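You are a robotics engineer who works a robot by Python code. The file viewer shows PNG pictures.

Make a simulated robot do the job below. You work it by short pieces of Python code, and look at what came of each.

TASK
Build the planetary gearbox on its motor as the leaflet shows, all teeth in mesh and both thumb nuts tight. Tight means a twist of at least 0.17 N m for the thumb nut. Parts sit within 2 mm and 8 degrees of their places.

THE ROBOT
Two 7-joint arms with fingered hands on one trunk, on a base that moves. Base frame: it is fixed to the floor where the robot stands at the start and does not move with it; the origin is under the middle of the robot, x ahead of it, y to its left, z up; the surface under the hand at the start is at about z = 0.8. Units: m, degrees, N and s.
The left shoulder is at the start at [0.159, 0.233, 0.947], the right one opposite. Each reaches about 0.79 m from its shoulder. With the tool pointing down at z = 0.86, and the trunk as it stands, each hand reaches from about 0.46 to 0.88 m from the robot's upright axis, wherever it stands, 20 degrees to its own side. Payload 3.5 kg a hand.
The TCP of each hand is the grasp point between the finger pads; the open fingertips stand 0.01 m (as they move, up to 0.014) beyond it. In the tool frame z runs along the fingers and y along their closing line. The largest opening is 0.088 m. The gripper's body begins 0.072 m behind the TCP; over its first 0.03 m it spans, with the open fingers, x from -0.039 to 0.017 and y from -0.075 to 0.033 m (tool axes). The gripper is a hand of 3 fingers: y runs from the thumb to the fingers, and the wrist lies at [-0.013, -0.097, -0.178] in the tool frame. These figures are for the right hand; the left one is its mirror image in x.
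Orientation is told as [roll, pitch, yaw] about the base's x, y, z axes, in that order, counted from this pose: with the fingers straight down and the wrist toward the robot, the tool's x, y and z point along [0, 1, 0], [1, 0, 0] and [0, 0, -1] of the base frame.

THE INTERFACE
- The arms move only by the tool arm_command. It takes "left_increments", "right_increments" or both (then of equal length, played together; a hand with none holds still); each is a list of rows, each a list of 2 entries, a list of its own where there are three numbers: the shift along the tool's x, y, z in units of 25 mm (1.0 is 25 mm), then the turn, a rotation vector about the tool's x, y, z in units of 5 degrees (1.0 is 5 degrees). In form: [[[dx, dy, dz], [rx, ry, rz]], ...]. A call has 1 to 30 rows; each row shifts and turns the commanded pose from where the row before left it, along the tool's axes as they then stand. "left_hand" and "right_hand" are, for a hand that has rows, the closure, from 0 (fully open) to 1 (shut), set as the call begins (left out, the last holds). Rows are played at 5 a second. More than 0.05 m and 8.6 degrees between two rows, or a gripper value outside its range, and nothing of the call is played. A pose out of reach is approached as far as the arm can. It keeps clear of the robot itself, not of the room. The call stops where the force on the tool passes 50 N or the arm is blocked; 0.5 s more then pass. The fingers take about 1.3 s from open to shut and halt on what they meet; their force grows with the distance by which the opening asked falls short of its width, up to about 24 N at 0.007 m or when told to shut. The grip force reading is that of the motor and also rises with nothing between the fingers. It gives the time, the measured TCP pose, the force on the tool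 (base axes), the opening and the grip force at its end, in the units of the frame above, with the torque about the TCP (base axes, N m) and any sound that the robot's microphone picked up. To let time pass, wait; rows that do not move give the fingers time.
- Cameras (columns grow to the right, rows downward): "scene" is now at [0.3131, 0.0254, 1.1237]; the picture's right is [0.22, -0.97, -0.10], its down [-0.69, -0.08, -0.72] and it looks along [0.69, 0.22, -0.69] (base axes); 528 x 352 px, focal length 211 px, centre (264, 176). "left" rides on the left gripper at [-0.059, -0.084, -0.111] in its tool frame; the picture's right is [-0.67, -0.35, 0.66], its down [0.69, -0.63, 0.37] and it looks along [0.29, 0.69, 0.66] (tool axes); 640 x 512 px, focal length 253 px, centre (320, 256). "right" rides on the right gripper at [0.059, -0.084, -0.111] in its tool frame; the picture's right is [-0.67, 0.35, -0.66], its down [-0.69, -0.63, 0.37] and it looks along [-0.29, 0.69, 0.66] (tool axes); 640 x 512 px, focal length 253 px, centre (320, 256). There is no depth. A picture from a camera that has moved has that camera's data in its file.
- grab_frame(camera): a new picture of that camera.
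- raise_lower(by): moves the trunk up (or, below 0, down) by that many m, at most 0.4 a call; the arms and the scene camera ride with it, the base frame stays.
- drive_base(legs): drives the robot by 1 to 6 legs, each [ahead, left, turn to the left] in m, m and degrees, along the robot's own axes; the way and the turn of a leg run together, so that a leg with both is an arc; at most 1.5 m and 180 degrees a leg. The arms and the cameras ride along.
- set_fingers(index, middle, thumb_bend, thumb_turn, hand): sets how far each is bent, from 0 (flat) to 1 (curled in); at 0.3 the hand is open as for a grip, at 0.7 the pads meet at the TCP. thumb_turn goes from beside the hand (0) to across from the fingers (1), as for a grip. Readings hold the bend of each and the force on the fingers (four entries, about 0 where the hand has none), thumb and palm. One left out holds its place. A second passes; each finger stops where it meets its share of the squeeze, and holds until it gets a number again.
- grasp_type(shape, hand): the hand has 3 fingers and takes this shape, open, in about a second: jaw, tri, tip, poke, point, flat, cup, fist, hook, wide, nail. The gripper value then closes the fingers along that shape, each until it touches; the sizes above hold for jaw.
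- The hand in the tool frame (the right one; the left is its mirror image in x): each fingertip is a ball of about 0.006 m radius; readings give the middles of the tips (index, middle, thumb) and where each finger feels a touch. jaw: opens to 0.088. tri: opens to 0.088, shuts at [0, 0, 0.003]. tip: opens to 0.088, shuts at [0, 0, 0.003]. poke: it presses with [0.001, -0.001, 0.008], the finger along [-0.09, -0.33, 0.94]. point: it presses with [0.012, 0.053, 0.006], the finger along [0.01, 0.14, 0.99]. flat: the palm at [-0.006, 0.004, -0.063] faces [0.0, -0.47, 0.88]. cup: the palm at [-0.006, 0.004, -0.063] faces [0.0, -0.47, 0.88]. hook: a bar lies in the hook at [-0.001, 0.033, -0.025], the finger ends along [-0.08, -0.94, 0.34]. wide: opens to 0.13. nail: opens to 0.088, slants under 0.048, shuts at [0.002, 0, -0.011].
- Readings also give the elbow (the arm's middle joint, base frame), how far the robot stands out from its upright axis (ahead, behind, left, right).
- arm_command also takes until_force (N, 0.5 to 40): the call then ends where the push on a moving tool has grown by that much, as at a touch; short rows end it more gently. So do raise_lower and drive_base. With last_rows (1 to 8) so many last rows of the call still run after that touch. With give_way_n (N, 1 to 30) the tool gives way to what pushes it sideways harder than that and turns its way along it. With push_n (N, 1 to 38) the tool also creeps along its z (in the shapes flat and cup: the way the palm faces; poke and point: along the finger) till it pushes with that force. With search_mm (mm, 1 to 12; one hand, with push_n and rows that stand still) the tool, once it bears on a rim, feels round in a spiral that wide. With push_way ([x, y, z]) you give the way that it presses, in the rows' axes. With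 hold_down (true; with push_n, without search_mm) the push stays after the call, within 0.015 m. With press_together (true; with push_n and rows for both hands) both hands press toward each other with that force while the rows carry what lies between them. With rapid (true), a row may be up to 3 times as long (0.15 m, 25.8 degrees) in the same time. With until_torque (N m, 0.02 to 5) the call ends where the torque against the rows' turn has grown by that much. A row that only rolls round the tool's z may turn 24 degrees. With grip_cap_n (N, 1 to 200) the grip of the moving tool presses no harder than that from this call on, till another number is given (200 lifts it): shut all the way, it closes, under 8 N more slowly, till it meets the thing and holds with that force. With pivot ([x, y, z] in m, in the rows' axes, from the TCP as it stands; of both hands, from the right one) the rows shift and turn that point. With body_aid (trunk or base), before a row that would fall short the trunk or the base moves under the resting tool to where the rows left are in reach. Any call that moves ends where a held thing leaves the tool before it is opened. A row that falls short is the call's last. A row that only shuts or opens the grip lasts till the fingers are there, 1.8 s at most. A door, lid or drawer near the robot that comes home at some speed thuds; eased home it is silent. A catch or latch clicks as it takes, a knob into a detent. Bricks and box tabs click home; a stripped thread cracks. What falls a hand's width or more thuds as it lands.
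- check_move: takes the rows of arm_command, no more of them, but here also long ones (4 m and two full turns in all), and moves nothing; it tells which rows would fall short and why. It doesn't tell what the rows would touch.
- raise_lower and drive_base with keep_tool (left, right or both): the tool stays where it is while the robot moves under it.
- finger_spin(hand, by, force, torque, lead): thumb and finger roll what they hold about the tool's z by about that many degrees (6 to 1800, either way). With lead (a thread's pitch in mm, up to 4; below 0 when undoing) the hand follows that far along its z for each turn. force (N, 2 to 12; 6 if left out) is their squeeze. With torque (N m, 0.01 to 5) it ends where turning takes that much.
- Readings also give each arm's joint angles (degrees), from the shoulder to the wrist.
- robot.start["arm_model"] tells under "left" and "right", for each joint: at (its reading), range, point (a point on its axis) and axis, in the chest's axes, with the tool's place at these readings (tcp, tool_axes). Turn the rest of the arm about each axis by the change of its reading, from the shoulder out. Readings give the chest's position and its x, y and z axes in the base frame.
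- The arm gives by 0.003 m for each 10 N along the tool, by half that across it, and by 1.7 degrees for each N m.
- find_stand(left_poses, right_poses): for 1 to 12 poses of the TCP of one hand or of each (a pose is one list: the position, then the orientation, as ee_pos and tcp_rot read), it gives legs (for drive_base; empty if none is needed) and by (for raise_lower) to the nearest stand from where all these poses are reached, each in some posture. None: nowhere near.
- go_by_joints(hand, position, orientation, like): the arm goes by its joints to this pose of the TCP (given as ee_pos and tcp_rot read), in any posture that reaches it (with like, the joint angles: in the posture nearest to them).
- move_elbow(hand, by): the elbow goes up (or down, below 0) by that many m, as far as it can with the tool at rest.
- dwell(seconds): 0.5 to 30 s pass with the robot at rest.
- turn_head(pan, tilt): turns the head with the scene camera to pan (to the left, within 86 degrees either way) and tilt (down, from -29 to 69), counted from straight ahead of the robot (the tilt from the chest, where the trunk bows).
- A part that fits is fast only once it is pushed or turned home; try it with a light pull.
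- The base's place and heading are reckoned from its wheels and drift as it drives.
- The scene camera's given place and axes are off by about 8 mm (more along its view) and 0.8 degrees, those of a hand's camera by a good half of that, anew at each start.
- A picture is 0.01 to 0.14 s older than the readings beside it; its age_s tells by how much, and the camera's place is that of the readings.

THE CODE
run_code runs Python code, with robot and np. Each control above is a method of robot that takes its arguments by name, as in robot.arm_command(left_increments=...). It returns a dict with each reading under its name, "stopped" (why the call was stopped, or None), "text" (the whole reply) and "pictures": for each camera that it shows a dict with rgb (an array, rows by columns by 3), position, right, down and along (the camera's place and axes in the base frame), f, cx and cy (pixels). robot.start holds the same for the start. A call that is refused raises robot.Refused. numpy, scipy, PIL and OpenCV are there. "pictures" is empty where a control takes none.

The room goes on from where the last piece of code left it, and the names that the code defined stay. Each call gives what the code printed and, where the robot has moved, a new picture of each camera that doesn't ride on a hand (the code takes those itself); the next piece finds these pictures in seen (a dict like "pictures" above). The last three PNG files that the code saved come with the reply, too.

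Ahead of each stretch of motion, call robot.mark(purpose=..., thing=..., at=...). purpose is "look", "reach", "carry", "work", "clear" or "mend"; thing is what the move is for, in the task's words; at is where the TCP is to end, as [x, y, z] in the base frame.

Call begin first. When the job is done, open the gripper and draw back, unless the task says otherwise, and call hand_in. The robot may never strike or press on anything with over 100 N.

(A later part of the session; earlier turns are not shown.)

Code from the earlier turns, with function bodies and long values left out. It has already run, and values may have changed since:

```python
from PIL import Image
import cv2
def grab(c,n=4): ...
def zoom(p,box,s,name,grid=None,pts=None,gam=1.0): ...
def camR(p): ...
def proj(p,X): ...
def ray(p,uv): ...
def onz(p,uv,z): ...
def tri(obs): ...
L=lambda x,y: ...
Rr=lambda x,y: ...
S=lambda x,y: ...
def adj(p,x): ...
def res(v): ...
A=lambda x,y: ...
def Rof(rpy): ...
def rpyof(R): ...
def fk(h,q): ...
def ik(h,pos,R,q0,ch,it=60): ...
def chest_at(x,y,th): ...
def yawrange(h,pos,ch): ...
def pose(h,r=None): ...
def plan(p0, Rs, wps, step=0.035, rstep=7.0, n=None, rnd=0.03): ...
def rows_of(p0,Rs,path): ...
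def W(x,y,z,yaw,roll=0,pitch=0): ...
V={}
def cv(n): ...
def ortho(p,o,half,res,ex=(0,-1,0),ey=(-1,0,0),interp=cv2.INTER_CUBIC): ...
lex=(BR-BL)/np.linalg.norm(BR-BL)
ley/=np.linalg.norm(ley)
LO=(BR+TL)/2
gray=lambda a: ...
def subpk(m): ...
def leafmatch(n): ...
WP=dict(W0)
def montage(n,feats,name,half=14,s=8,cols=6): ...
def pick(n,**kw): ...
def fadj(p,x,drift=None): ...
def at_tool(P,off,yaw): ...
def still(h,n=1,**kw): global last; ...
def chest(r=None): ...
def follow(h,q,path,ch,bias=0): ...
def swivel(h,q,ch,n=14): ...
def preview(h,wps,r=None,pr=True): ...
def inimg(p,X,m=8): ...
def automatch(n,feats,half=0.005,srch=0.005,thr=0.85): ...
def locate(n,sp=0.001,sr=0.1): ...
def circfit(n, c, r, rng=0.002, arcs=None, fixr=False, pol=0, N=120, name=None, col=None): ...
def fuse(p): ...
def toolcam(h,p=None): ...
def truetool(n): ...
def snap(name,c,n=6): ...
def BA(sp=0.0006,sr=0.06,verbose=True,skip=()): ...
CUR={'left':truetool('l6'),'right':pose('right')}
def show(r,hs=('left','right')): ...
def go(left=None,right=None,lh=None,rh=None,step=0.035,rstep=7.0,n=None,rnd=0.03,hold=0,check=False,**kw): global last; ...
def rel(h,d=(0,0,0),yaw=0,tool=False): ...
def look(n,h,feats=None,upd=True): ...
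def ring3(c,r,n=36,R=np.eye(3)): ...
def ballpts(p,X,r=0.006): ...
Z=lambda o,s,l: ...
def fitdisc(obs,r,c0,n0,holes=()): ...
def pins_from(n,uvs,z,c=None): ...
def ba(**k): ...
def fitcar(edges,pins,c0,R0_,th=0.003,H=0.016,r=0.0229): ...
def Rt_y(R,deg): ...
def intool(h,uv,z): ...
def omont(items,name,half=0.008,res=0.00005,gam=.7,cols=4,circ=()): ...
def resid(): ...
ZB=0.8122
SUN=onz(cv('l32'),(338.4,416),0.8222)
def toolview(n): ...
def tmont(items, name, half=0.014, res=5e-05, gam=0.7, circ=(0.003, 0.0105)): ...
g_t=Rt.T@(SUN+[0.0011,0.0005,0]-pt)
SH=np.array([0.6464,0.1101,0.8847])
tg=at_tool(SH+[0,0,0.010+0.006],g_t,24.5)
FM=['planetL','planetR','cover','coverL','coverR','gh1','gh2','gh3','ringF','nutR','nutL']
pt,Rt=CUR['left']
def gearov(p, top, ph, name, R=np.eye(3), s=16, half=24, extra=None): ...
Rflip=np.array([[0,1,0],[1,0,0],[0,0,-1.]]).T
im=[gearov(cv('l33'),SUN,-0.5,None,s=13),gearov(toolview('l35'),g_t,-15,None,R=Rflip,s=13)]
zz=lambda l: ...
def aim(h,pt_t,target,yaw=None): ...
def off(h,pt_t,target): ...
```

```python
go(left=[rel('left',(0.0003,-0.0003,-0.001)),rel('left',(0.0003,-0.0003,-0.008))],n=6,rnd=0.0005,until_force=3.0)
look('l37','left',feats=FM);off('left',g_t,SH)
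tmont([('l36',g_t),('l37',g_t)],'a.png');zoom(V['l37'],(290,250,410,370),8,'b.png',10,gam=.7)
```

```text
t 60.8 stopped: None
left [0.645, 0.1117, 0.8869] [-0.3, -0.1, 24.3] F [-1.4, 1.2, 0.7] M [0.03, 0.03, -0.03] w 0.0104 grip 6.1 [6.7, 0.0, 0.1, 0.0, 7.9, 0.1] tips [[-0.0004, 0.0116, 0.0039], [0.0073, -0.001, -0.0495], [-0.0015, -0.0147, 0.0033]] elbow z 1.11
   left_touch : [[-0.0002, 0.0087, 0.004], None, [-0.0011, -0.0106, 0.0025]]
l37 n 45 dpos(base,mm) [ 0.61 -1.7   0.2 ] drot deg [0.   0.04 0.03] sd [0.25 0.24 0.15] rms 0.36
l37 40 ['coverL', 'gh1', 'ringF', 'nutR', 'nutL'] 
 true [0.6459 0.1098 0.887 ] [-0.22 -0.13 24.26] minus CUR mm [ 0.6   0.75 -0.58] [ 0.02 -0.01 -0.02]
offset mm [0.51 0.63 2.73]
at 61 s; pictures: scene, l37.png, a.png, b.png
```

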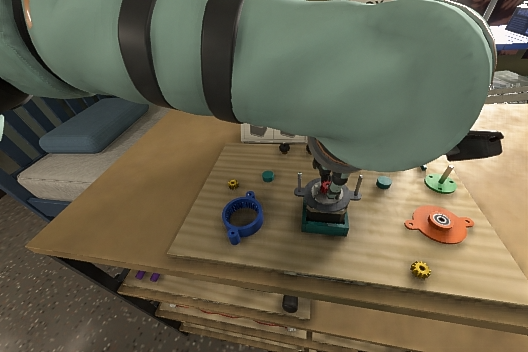

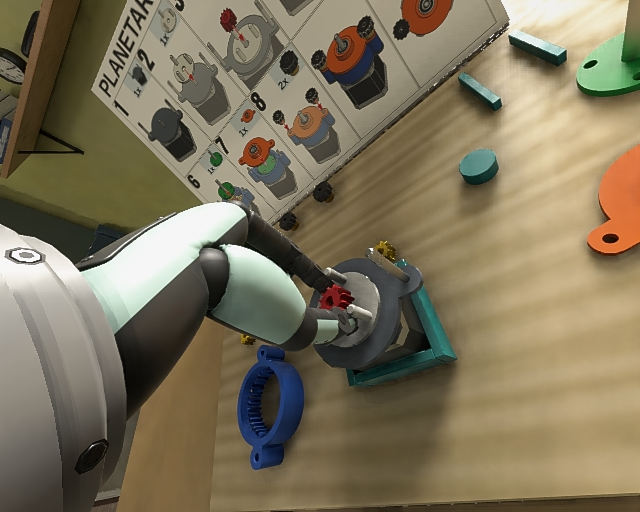

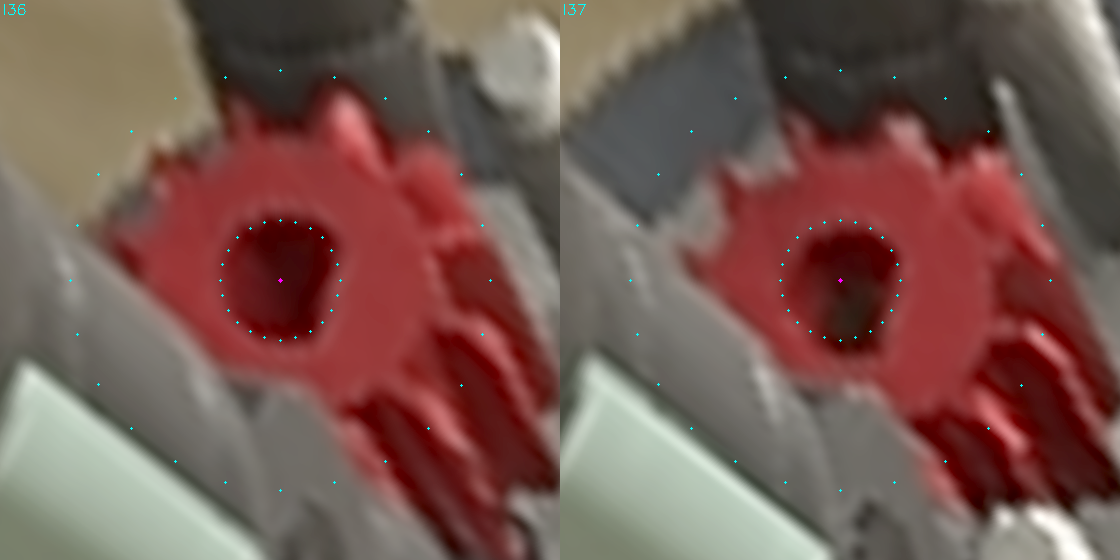

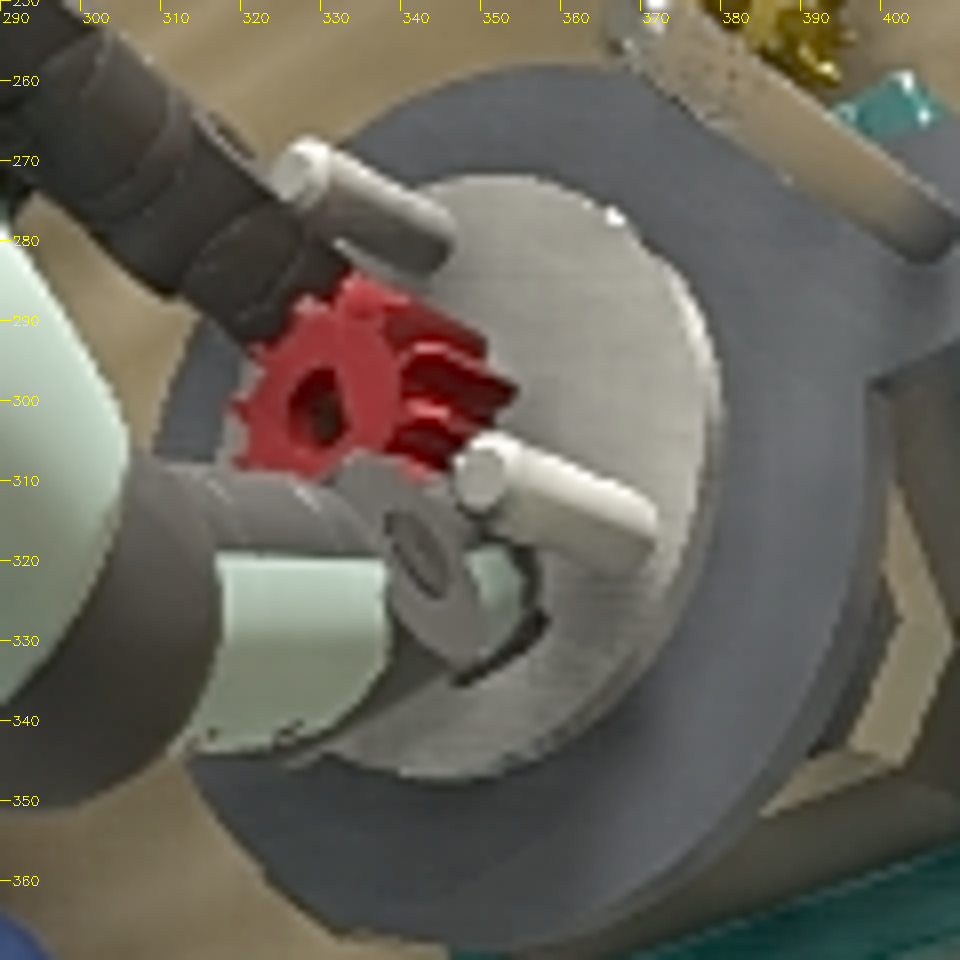

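```python
robot.mark(purpose='work',thing='sun gear, press home on the shaft',at=[0.6455,0.1095,0.8825])
go(left=[rel('left',(-0.0004,-0.0003,-0.0055))],n=4,until_force=4.0)
look('l38','left',feats=FM);off('left',g_t,SH)
zoom(V['l38'],(290,250,410,370),8,'b.png',10,gam=.7)
```

```text
t 62.0 stopped: stopped in row 4 (left hand): the force on the tool changed by as much as was asked; the commanded pose now lies on the row's line, as far along as the tool got
left [0.6452, 0.1109, 0.8862] [-0.3, -0.1, 24.3] F [0.0, 0.1, 1.2] M [0.01, 0.01, -0.01] w 0.0114 grip 5.9 [8.4, 0.0, 0.0, 0.0, 8.3, 0.1] tips [[-0.0018, 0.0117, 0.0045], [0.0073, -0.001, -0.0495], [-0.0015, -0.0147, 0.0033]] elbow z 1.11
   left_touch : [[-0.0011, 0.0101, 0.0041], None, [-0.0009, -0.0117, 0.0032]]
   stopped in row 4 (left hand) : the force on the tool changed by as much as was asked; the commanded pose now lies on the row's line, as far along as the tool got
 CUR from reading left
l38 n 44 dpos(base,mm) [ 0.92 -1.35 -0.35] drot deg [-0.04  0.05  0.01] sd [0.3  0.22 0.16] rms 0.35
l38 40 ['coverL', 'gh1', 'nutR', 'nutL'] 
 true [0.6456 0.1098 0.8853] [-0.23 -0.16 24.31] minus CUR mm [ 0.45 -1.07 -0.92] [ 0.07 -0.06  0.01]
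offset mm [0.25 0.62 1.02]
at 62 s; pictures: scene, l38.png, b.png
```

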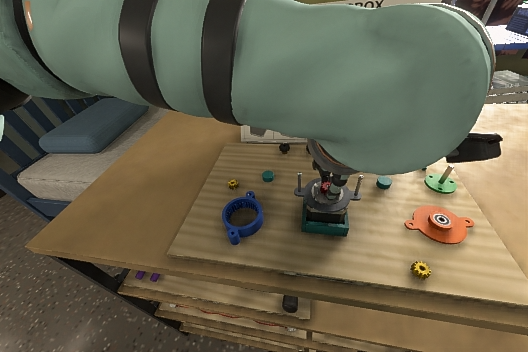

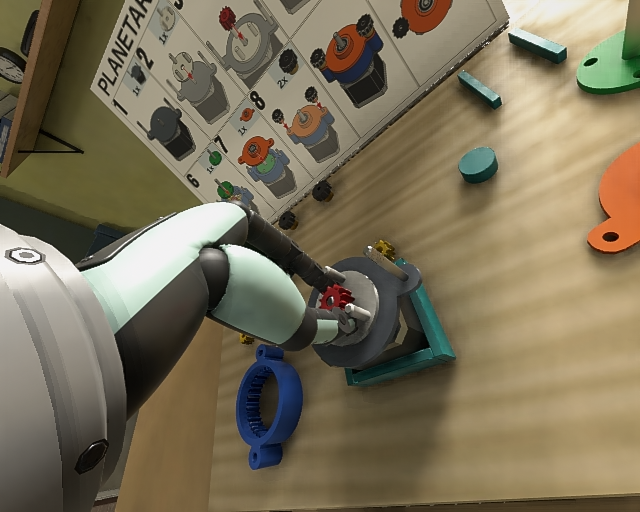

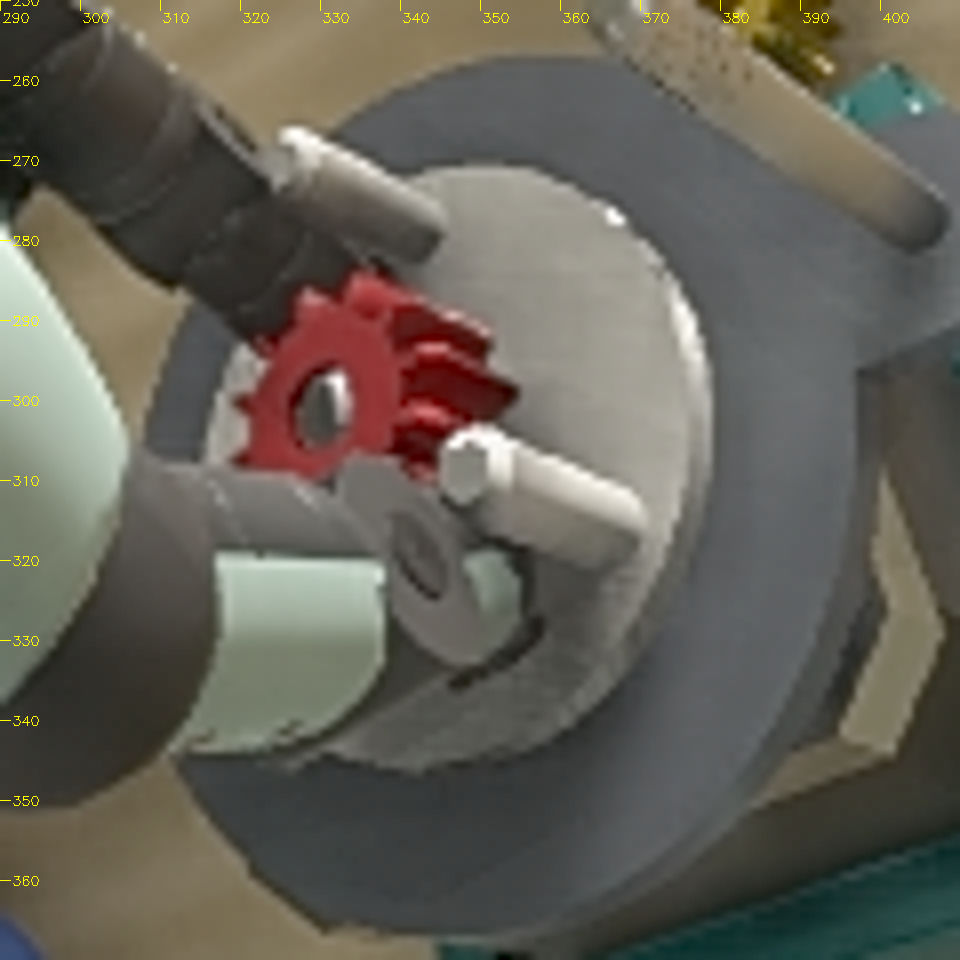

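```python
robot.mark(purpose='clear',thing='sun gear',at=[0.646,0.11,0.92])
still('left',2,left_hand=0.64)
go(left=[rel('left',(0,0,0.02)),W(0.650,0.113,0.921,20)],step=0.02,rnd=0.005,hold=1)
look('l39','left',feats=FM)
zoom(V['l39'],(320,260,440,380),8,'b.png',10,gam=.7)
```

```text
t 63.4 stopped: None
left [0.6456, 0.111, 0.8864] [-0.3, -0.1, 24.3] F [-0.1, 0.4, 0.2] M [-0.01, -0.02, 0.01] w 0.0355 grip 0.1 [0.0, 0.0, 0.0, 0.1, 0.1, 0.0] tips [[0.0001, 0.023, 0.0023], [0.0071, -0.0035, -0.0407], [-0.0002, -0.0242, 0.0028]] elbow z 1.1081
   left_mean force : [0.18, 0.32, 1.0]
   right_mean force : [-0.14, -0.05, -0.07]
t 64.6 stopped: None
left [0.6505, 0.1156, 0.9218] [-0.1, 0.1, 20.0] F [-0.7, -0.7, 0.1] M [-0.01, 0.02, 0.02] w 0.0347 grip 0.1 [0.1, 0.0, 0.0, 0.1, 0.1, 0.0] tips [[0.0005, 0.0217, 0.0037], [0.0069, -0.003, -0.0394], [0.0004, -0.0231, 0.0017]] elbow z 1.12
l39 n 50 dpos(base,mm) [ 0.61 -1.13  0.95] drot deg [ 0.05  0.01 -0.  ] sd [0.26 0.23 0.14] rms 0.34
l39 45 ['coverL', 'gh1', 'gh3', 'ringF', 'nutR'] 
 true [0.6512 0.1146 0.9217] [-0.13  0.03 20.  ] minus CUR mm [1.19 1.58 0.65] [-0.13  0.03  0.  ]
at 65 s; pictures: scene, l39.png, b.png
```

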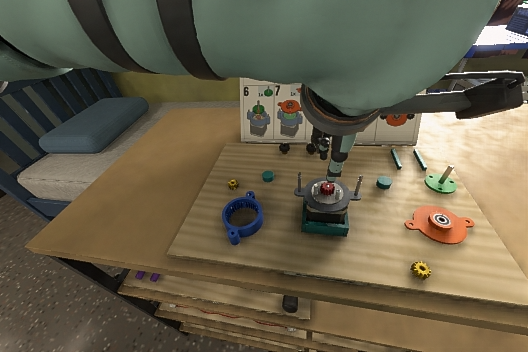

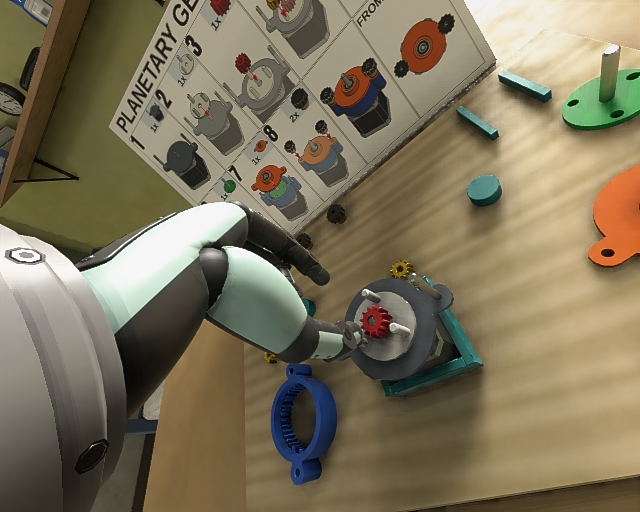

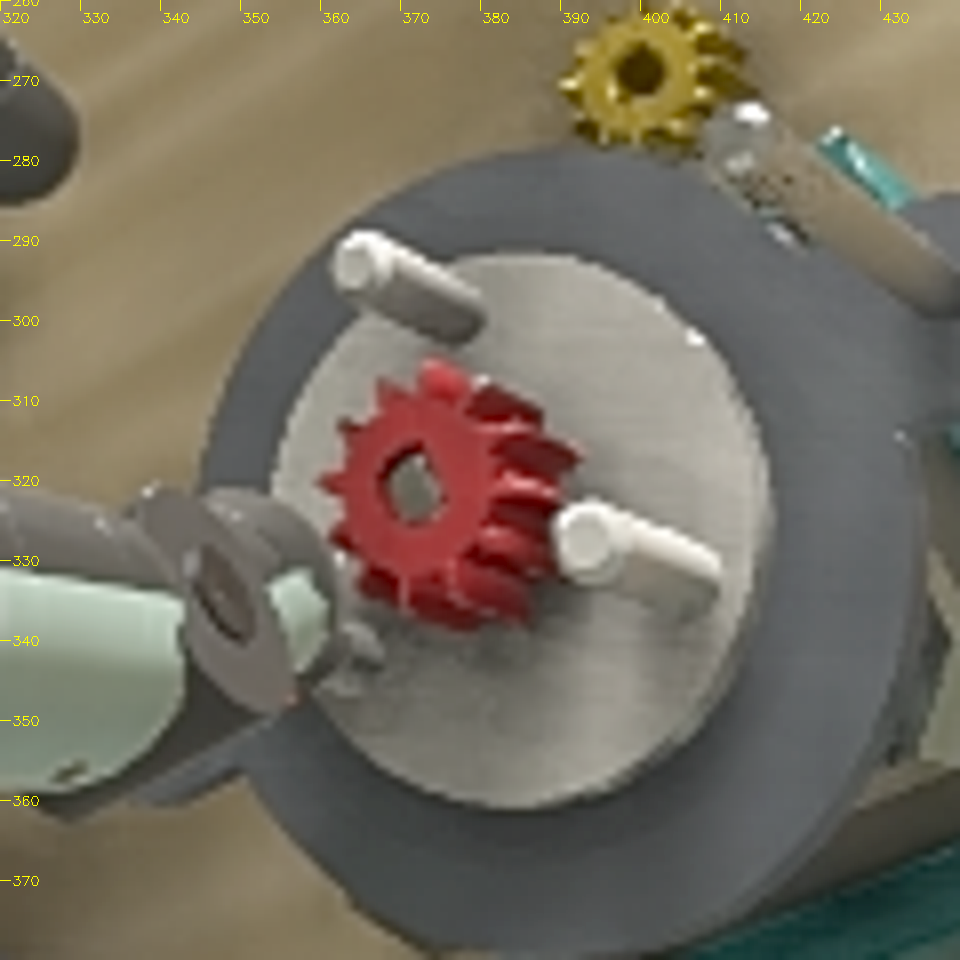

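```python
zz=lambda l:Z((320,260),8,l)
cF=circfit('l39',[0.6464,0.1101,0.8732],0.0231,arcs=[(150,200),(-60,-20),(10,70)],fixr=True);print(cF)
for z in(0.883,0.884,0.885,0.886): print(z,onz(cv('l39'),zz([(414,485)])[0],z))
for z in(0.888,0.889):
  for q in zz([(357,265),(586,546)]):
    X=onz(cv('l39'),q,z);d=X-cF[0];print(X,np.linalg.norm(d[:2]).round(4),np.degrees(np.arctan2(*d[1::-1])).round(1))
omont([('l39',[SH[0],SH[1],0.8845]),('l24',WP['planetL']),('l19',WP['planetL']),('l33',WP['planetM']),('l15',WP['planetM']),('l29',WP['planetR'])],'a.png',half=0.0135,res=0.00006,circ=(0.0033,0.0105),cols=3)
RC=(WP['ringF']+WP['ringN'])/2;print(RC,WP['ringF']-WP['ringN'])
omont([('l2',RC),('l39',RC)],'c.png',half=0.052,res=0.00014,circ=(0.027,0.034),gam=.55)
```

```text
(array([0.6463, 0.1099, 0.8732]), 0.0231, np.float64(0.09790610264691704))
0.883 [0.6474 0.1114 0.883 ]
0.884 [0.647  0.1109 0.884 ]
0.885 [0.6466 0.1104 0.885 ]
0.886 [0.6462 0.1099 0.886 ]
[0.6654 0.1097 0.888 ] 0.019 -0.7
[0.6367 0.0959 0.888 ] 0.017 -124.6
[0.6649 0.1091 0.889 ] 0.0185 -2.3
[0.6364 0.0955 0.889 ] 0.0175 -124.7
[0.6037 0.2401 0.8333] [ 0.082   0.0032 -0.    ]
at 65 s; pictures: a.png, c.png
```

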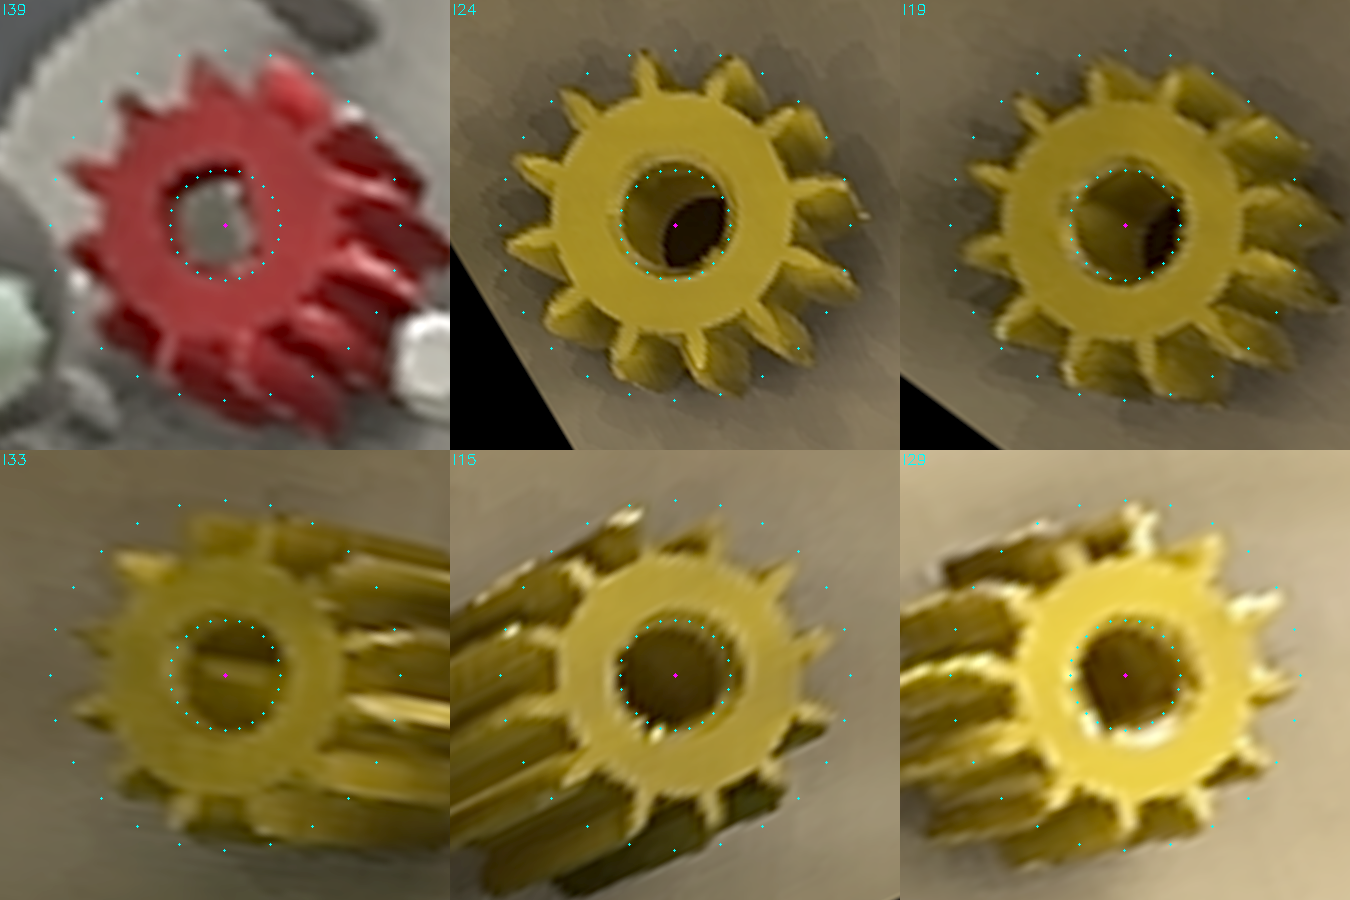

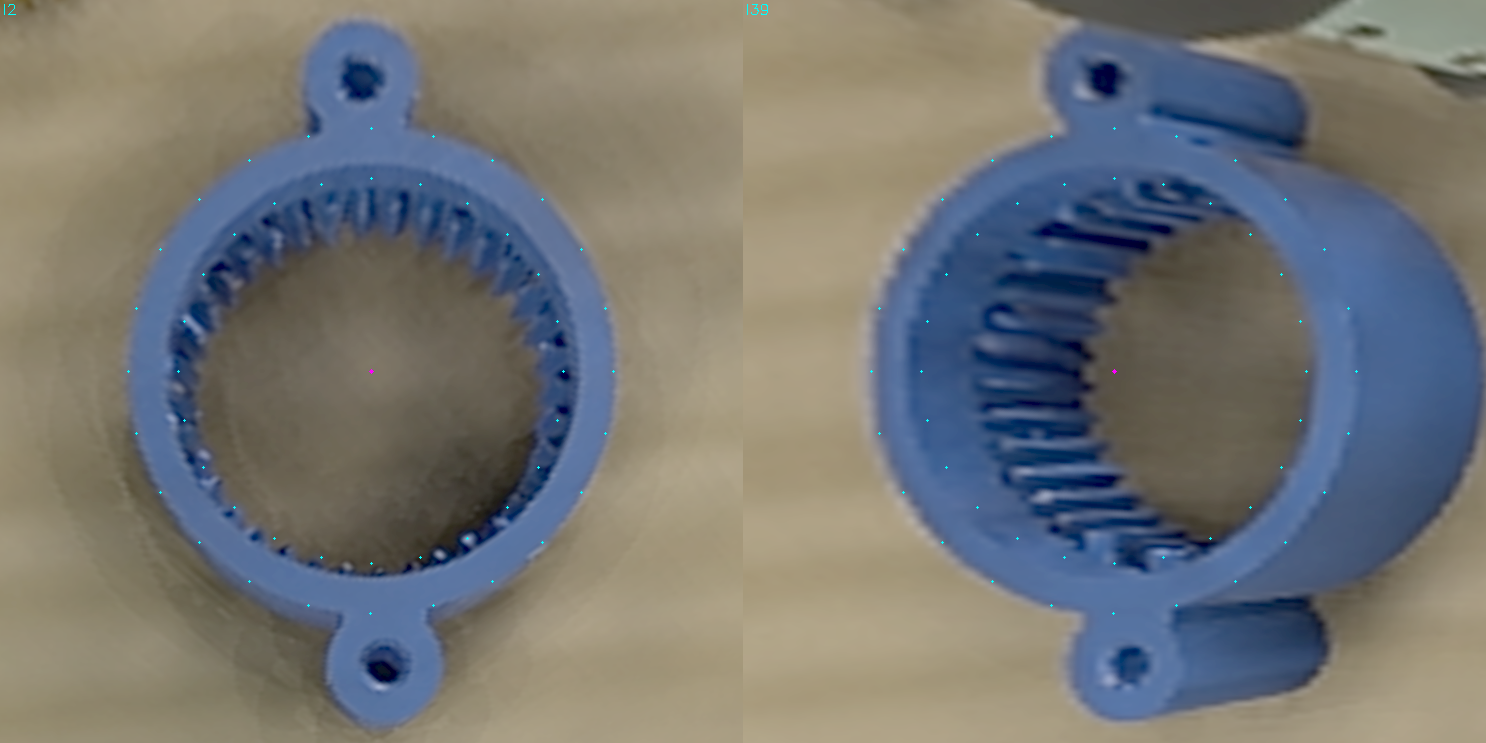

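```python
def gearov(p,top,ph,name,R=np.eye(3),s=16,half=24,H=0.010,c=0.0013):
    uv=proj(p,top+R@[0,0,-0.004]);x0,y0=int(uv[0])-half,int(uv[1])-half
    a=np.array(Image.fromarray(p['rgb']).crop((x0,y0,x0+2*half,y0+2*half)).resize((2*half*s,)*2,Image.BICUBIC));a=np.ascontiguousarray((255*(a/255.)**0.7).astype(np.uint8))
    P=lambda X:tuple(((proj(p,top+R@np.array(X))-[x0,y0])*s).round().astype(int))
    for k in range(12):
        t=np.radians(ph+30*k);u=np.array([np.cos(t),np.sin(t),0])
        cv2.line(a,P(u*0.0105+[0,0,-c]),P(u*0.0105+[0,0,-H+c]),(0,255,255),1);cv2.line(a,P(u*0.007),P(u*0.0105+[0,0,-c]),(0,255,0),1)
        cv2.circle(a,P(u*0.0105+[0,0,-H]),2,(255,0,255),-1)
    for X in ring3([0,0,0],0.0032,24): cv2.circle(a,P(X),1,(255,255,255),-1)
    if name: Image.fromarray(a).save(name)
    return a
im=[gearov(cv('l32'),SUN,-0.5,None,s=11,half=30),gearov(cv('l33'),WP['planetM']+[0,-0.0005,0],14,None,s=11,half=30),gearov(cv('l15'),WP['planetM'],14,None,s=11,half=30),gearov(cv('l39'),np.array([0.6467,0.1105,0.8847]),8,None,s=22,half=15)]
Image.fromarray(np.vstack([np.hstack(im[:2]),np.hstack(im[2:])])).save('a.png')
ims=[ortho(cv(n),LO+lex*dx+ley*dy,0.045,0.00018,lex,ley) for n,dx,dy in(('l14',-0.162,0.075),('l31',0.076,-0.06),('l31',0.0,-0.04),('l30',0.16,-0.06))]
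Image.fromarray(np.vstack([np.hstack(ims[:2]),np.hstack(ims[2:])])).save('b.png')
```

```text
at 65 s; pictures: a.png, b.png
```

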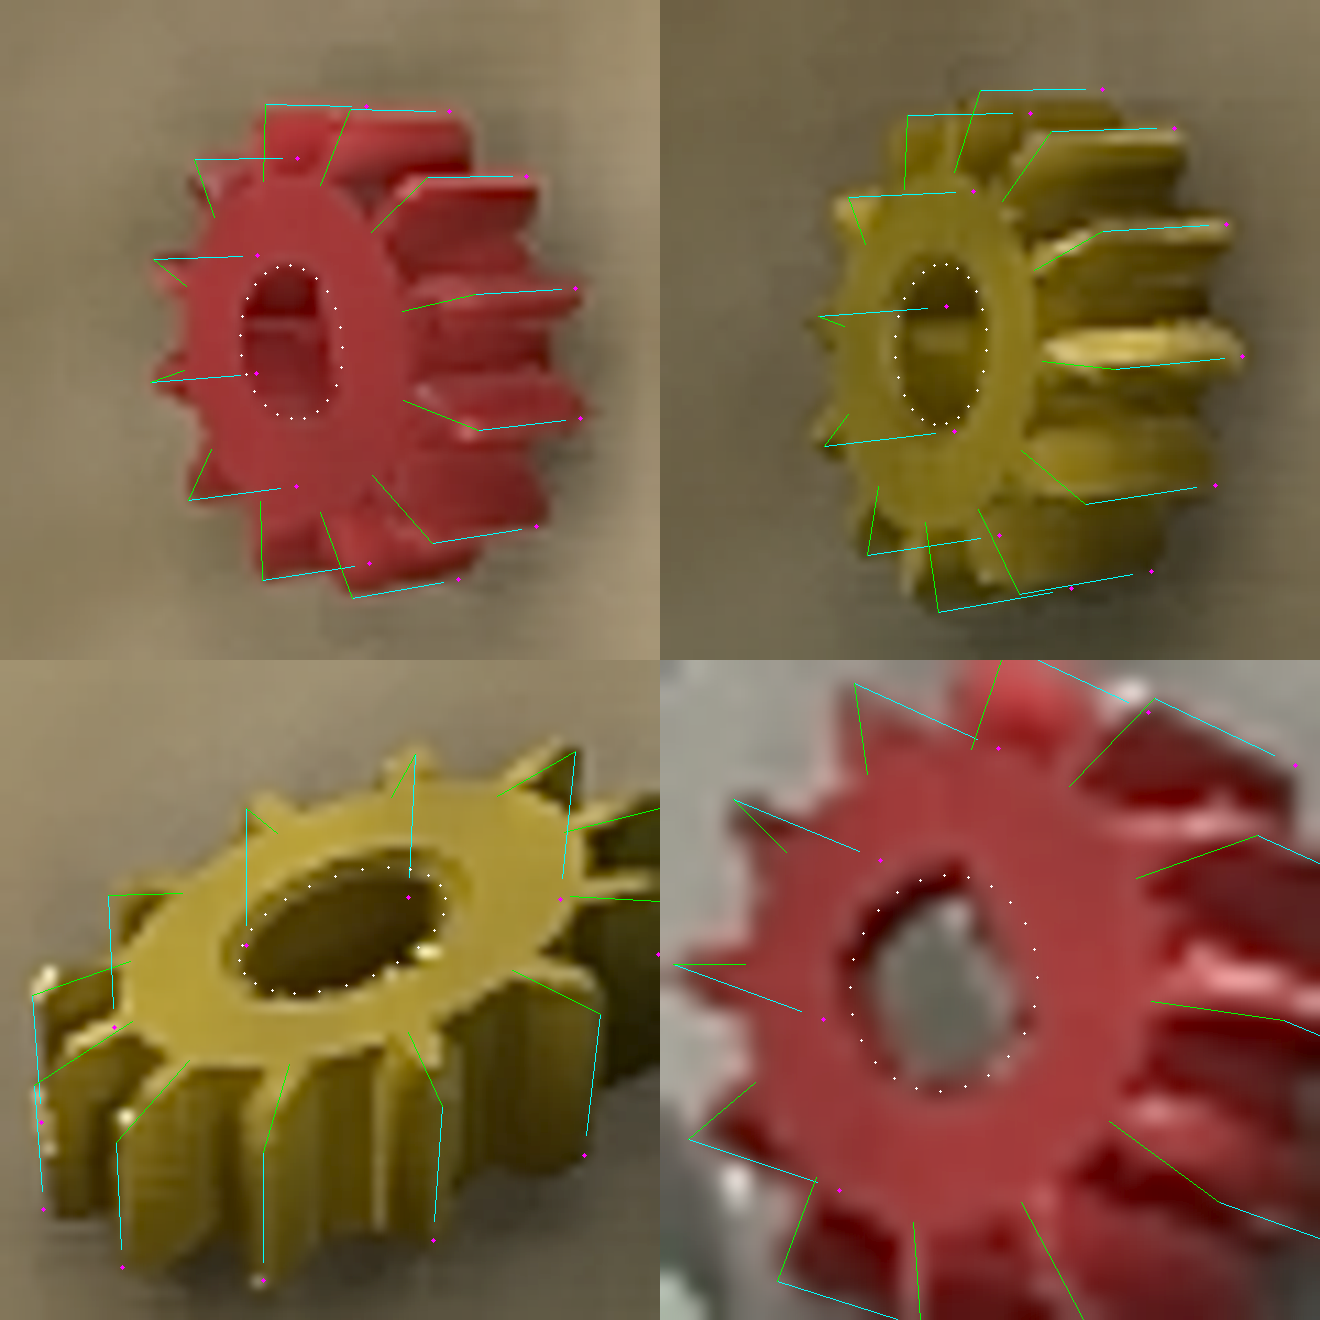

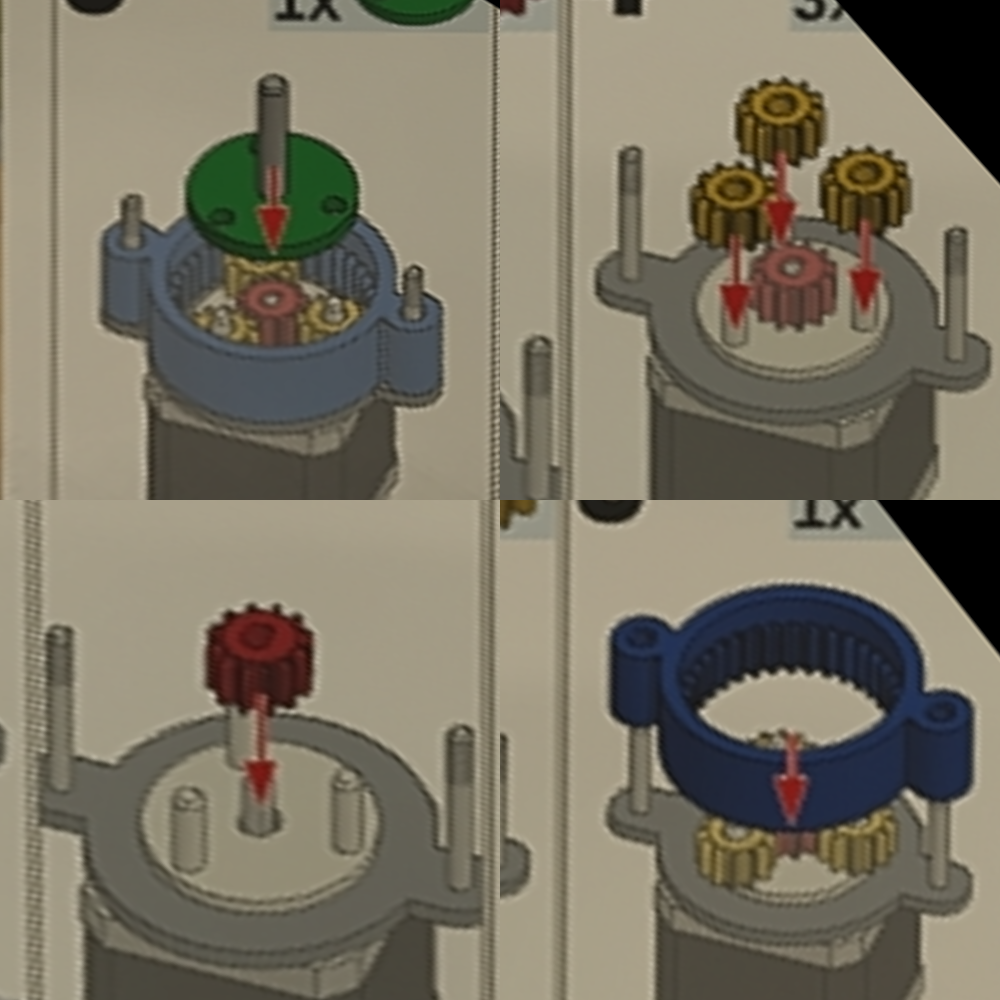

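```python
PL=WP['planetL']+[0.0006,0,0]
tg=at_tool([PL[0],PL[1],ZB+0.0078],[0,0,0.0034],26.5)
robot.mark(purpose='reach',thing='planet gear (left)',at=list(tg[0]))
path=[W(0.657,0.135,0.938,21),W(0.672,0.265,0.905,25),(tg[0]+[0,0,0.028],tg[1]),tg]
print(preview('left',path,pr=False))
go(left=path,lh=0.55,rnd=0.015,hold=2)
look('l40','left',feats=['nutR','nutL','ringF','planetM'])
omont([('l40',PL)],'a.png',half=0.014,res=0.00004,circ=(0.0033,0.0105))
pt,Rt=CUR['left'];print(Rt.T@(PL-pt))
```

```text
(np.float64(1.0387859225329772), np.float64(23.689484777078448))
t 67.2 stopped: None
left [0.6729, 0.294, 0.8234] [0.2, -0.1, 26.5] F [0.4, 0.9, -1.3] M [-0.02, 0.0, 0.0] w 0.0397 grip 0.1 [0.0, 0.0, 0.0, 0.0, 0.0, 0.1] tips [[0.0001, 0.0268, 0.0037], [0.0069, -0.003, -0.0394], [0.0001, -0.0256, 0.0017]] elbow z 1.037
   left_mean force : [0.46, 0.3, -0.47]
   right_mean force : [-0.23, 0.02, -0.12]
l40 n 8 dpos(base,mm) [-0.39 -0.78 -0.1 ] drot deg [-0.01  0.01 -0.03] sd [0.2  0.19 0.23] rms 0.29
l40 6 ['nutL', 'ringF'] 
 true [0.6723 0.2931 0.8237] [ 0.11 -0.07 26.44] minus CUR mm [-2.16 -0.2   0.34] [ 0.11 -0.07 -0.06]
[-0.0008  0.002   0.0016]
at 67 s; pictures: scene, l40.png, a.png
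```

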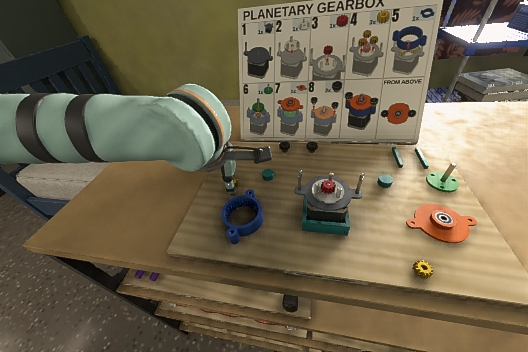

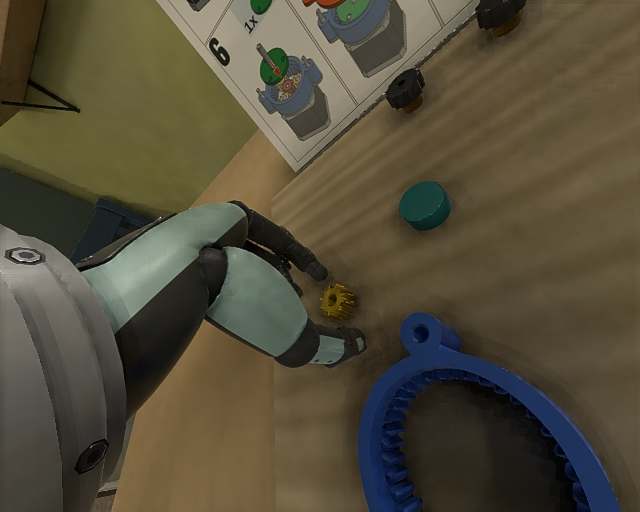

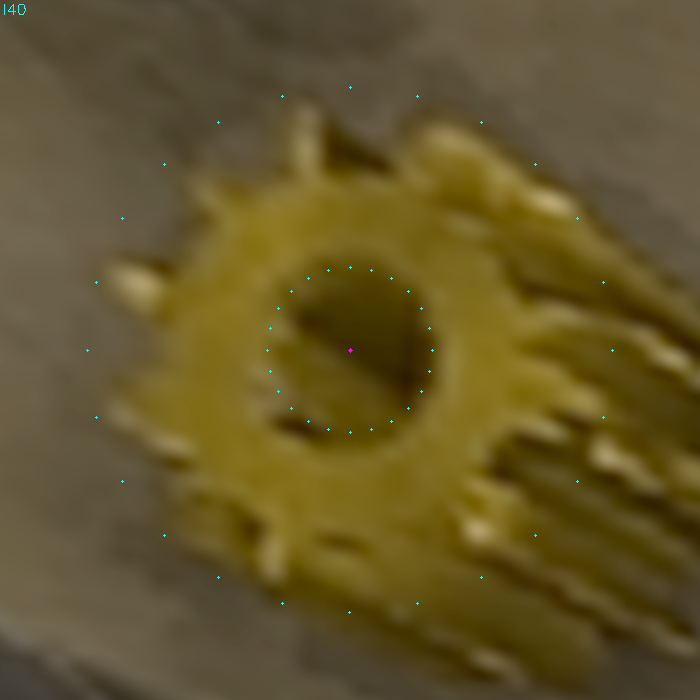

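```python
go(left=[rel('left',(-0.0006,0.0015,0.0008),tool=True)],n=1,hold=6,lh=1.0,grip_cap_n=6)
look('l41','left',feats=['nutL','ringF'])
pt,Rt=CUR['left'];g_t=Rt.T@(PL-pt);print(g_t)
tmont([('l41',g_t)],'a.png',res=0.00004,circ=(0.0033,0.007,0.0105))
omont([(n,[RC[0],RC[1],z]) for n,z in(('l40',0.8257),('l6',0.8257))],'c.png',half=0.036,res=0.0001,circ=(0.0255,0.0289),gam=.5)
```

```text
t 69.1 stopped: None
left [0.6746, 0.2952, 0.8238] [0.1, -0.1, 26.5] F [0.1, -0.5, 0.4] M [0.0, 0.03, 0.01] w 0.0171 grip 6.4 [5.5, 0.1, 0.0, 0.0, 5.4, 0.1] tips [[-0.0001, 0.0137, 0.0026], [0.0071, -0.0028, -0.0436], [0.0, -0.0137, 0.0028]] elbow z 1.0398
   left_mean force : [0.0, 0.33, -0.08]
   left_touch : [[0.0001, 0.011, 0.0024], None, [-0.0003, -0.0098, 0.0017]]
   right_mean force : [0.01, 0.16, 0.07]
l41 n 7 dpos(base,mm) [-0.03 -1.2  -0.01] drot deg [-0.01  0.   -0.03] sd [0.2  0.2  0.24] rms 0.34
l41 5 ['nutL', 'ringF'] 
 true [0.674  0.2935 0.8226] [ 0.06 -0.06 26.39] minus CUR mm [ 0.08  0.25 -0.32] [-0.05  0.01 -0.06]
[-0.0004  0.0003  0.0004]
at 69 s; pictures: scene, l41.png, a.png, c.png
```

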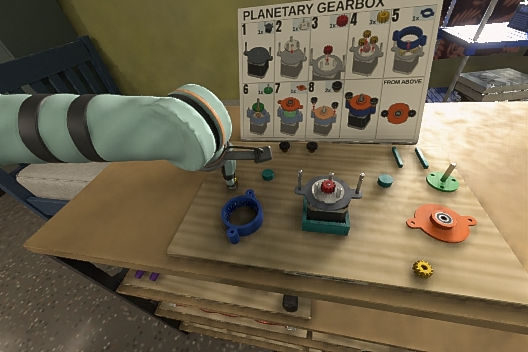

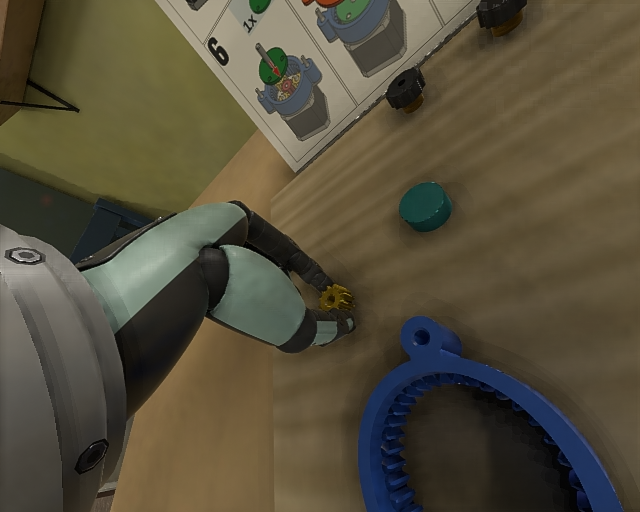

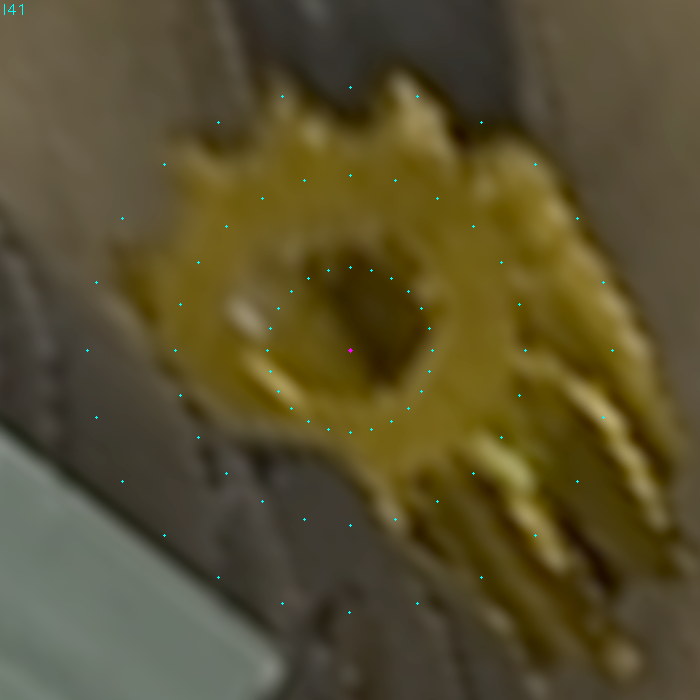

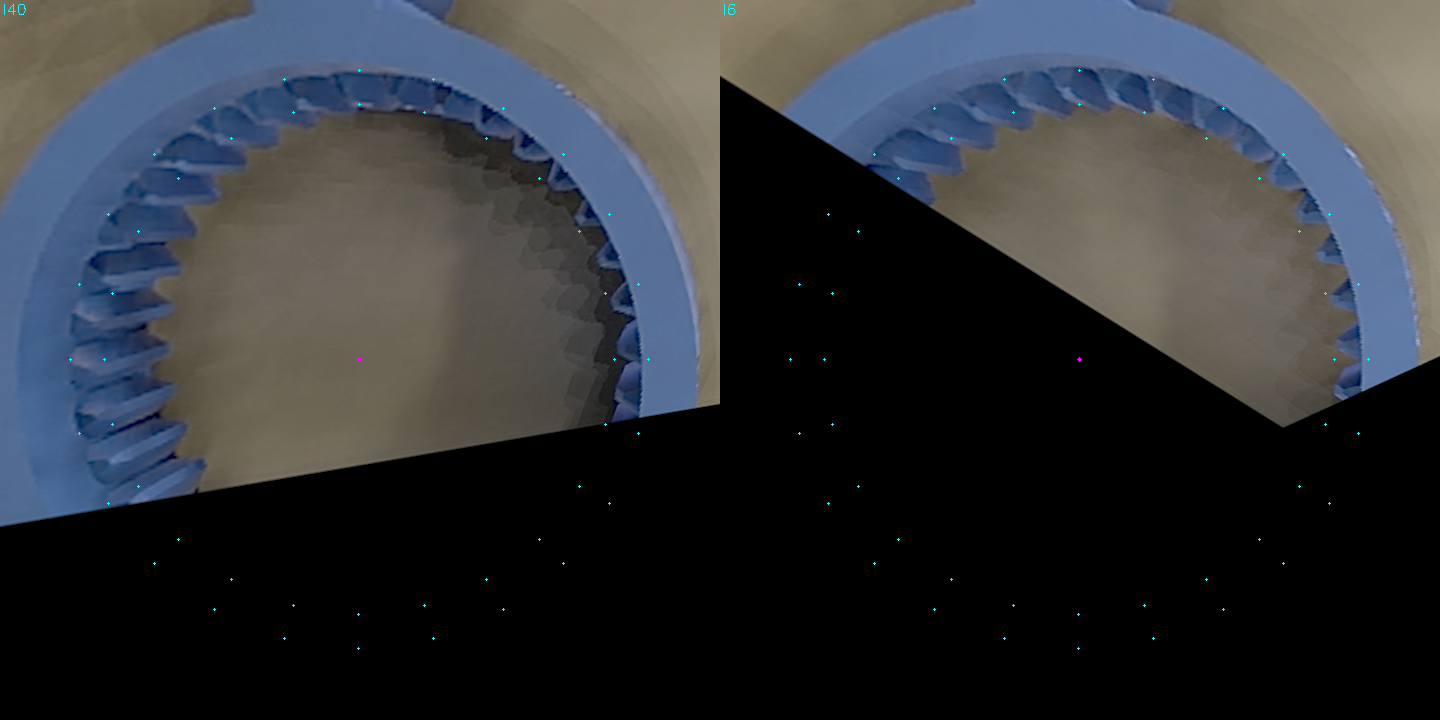

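```python
g_t=g_t+[0.0005,0.0014,0]
C=np.array([0.6465,0.1102,0.8732]);ZPIN=0.8892
pinat=lambda a:np.array([C[0]+0.018*np.cos(np.radians(a)),C[1]+0.018*np.sin(np.radians(a)),ZPIN])
T=pinat(116.5);tg=aim('left',g_t,T+[0,0,0.016],14)
robot.mark(purpose='carry',thing='planet gear (first)',at=list(tg[0]-[0,0,0.021]))
go(left=[rel('left',(0,-0.005,0.04)),W(0.672,0.19,0.932,19),(tg[0]+[0.002,0,0.024],tg[1]),tg],step=0.03,rnd=0.012,hold=2)
FM=['planetR','planetM','cover','coverL','coverR','gh1','gh2','gh3','ringF','ringN','nutR','nutL']
look('l42','left',feats=FM);off('left',g_t,T)
tmont([('l41',g_t),('l42',g_t)],'a.png',circ=(0.0033,0.007,0.0105))
zoom(V['l42'],(300,250,420,370),8,'b.png',10,gam=.7,pts=proj(cv('l42'),[SH,T,pinat(-3.5),pinat(236.5),WP['studR_top']]))
```

```text
t 72.0 stopped: None
left [0.6368, 0.1249, 0.9066] [0.2, -0.1, 14.0] F [0.7, -0.3, 1.0] M [0.02, 0.01, -0.02] w 0.0172 grip 5.7 [5.7, 0.1, 0.1, 0.0, 5.5, 0.0] tips [[-0.0001, 0.0137, 0.0026], [0.0066, -0.0025, -0.0493], [0.0, -0.0137, 0.0028]] elbow z 1.1083
   left_mean force : [-0.1, 0.03, -0.07]
   left_touch : [[-0.0001, 0.0111, 0.0037], None, [0.0, -0.0104, 0.0014]]
   right_mean force : [0.37, -0.05, -0.25]
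l42 n 53 dpos(base,mm) [ 0.57 -1.2   0.22] drot deg [0.06 0.01 0.03] sd [0.23 0.23 0.12] rms 0.33
l42 46 ['coverL', 'gh1', 'gh2', 'gh3', 'ringF', 'ringN', 'nutR'] 
 true [0.638  0.1234 0.906 ] [ 0.23  0.09 13.99] minus CUR mm [ 1.22 -2.41  0.41] [ 0.23  0.09 -0.01]
offset mm [ 1.22 -2.41 16.4 ]
at 72 s; pictures: scene, l42.png, a.png, b.png
```

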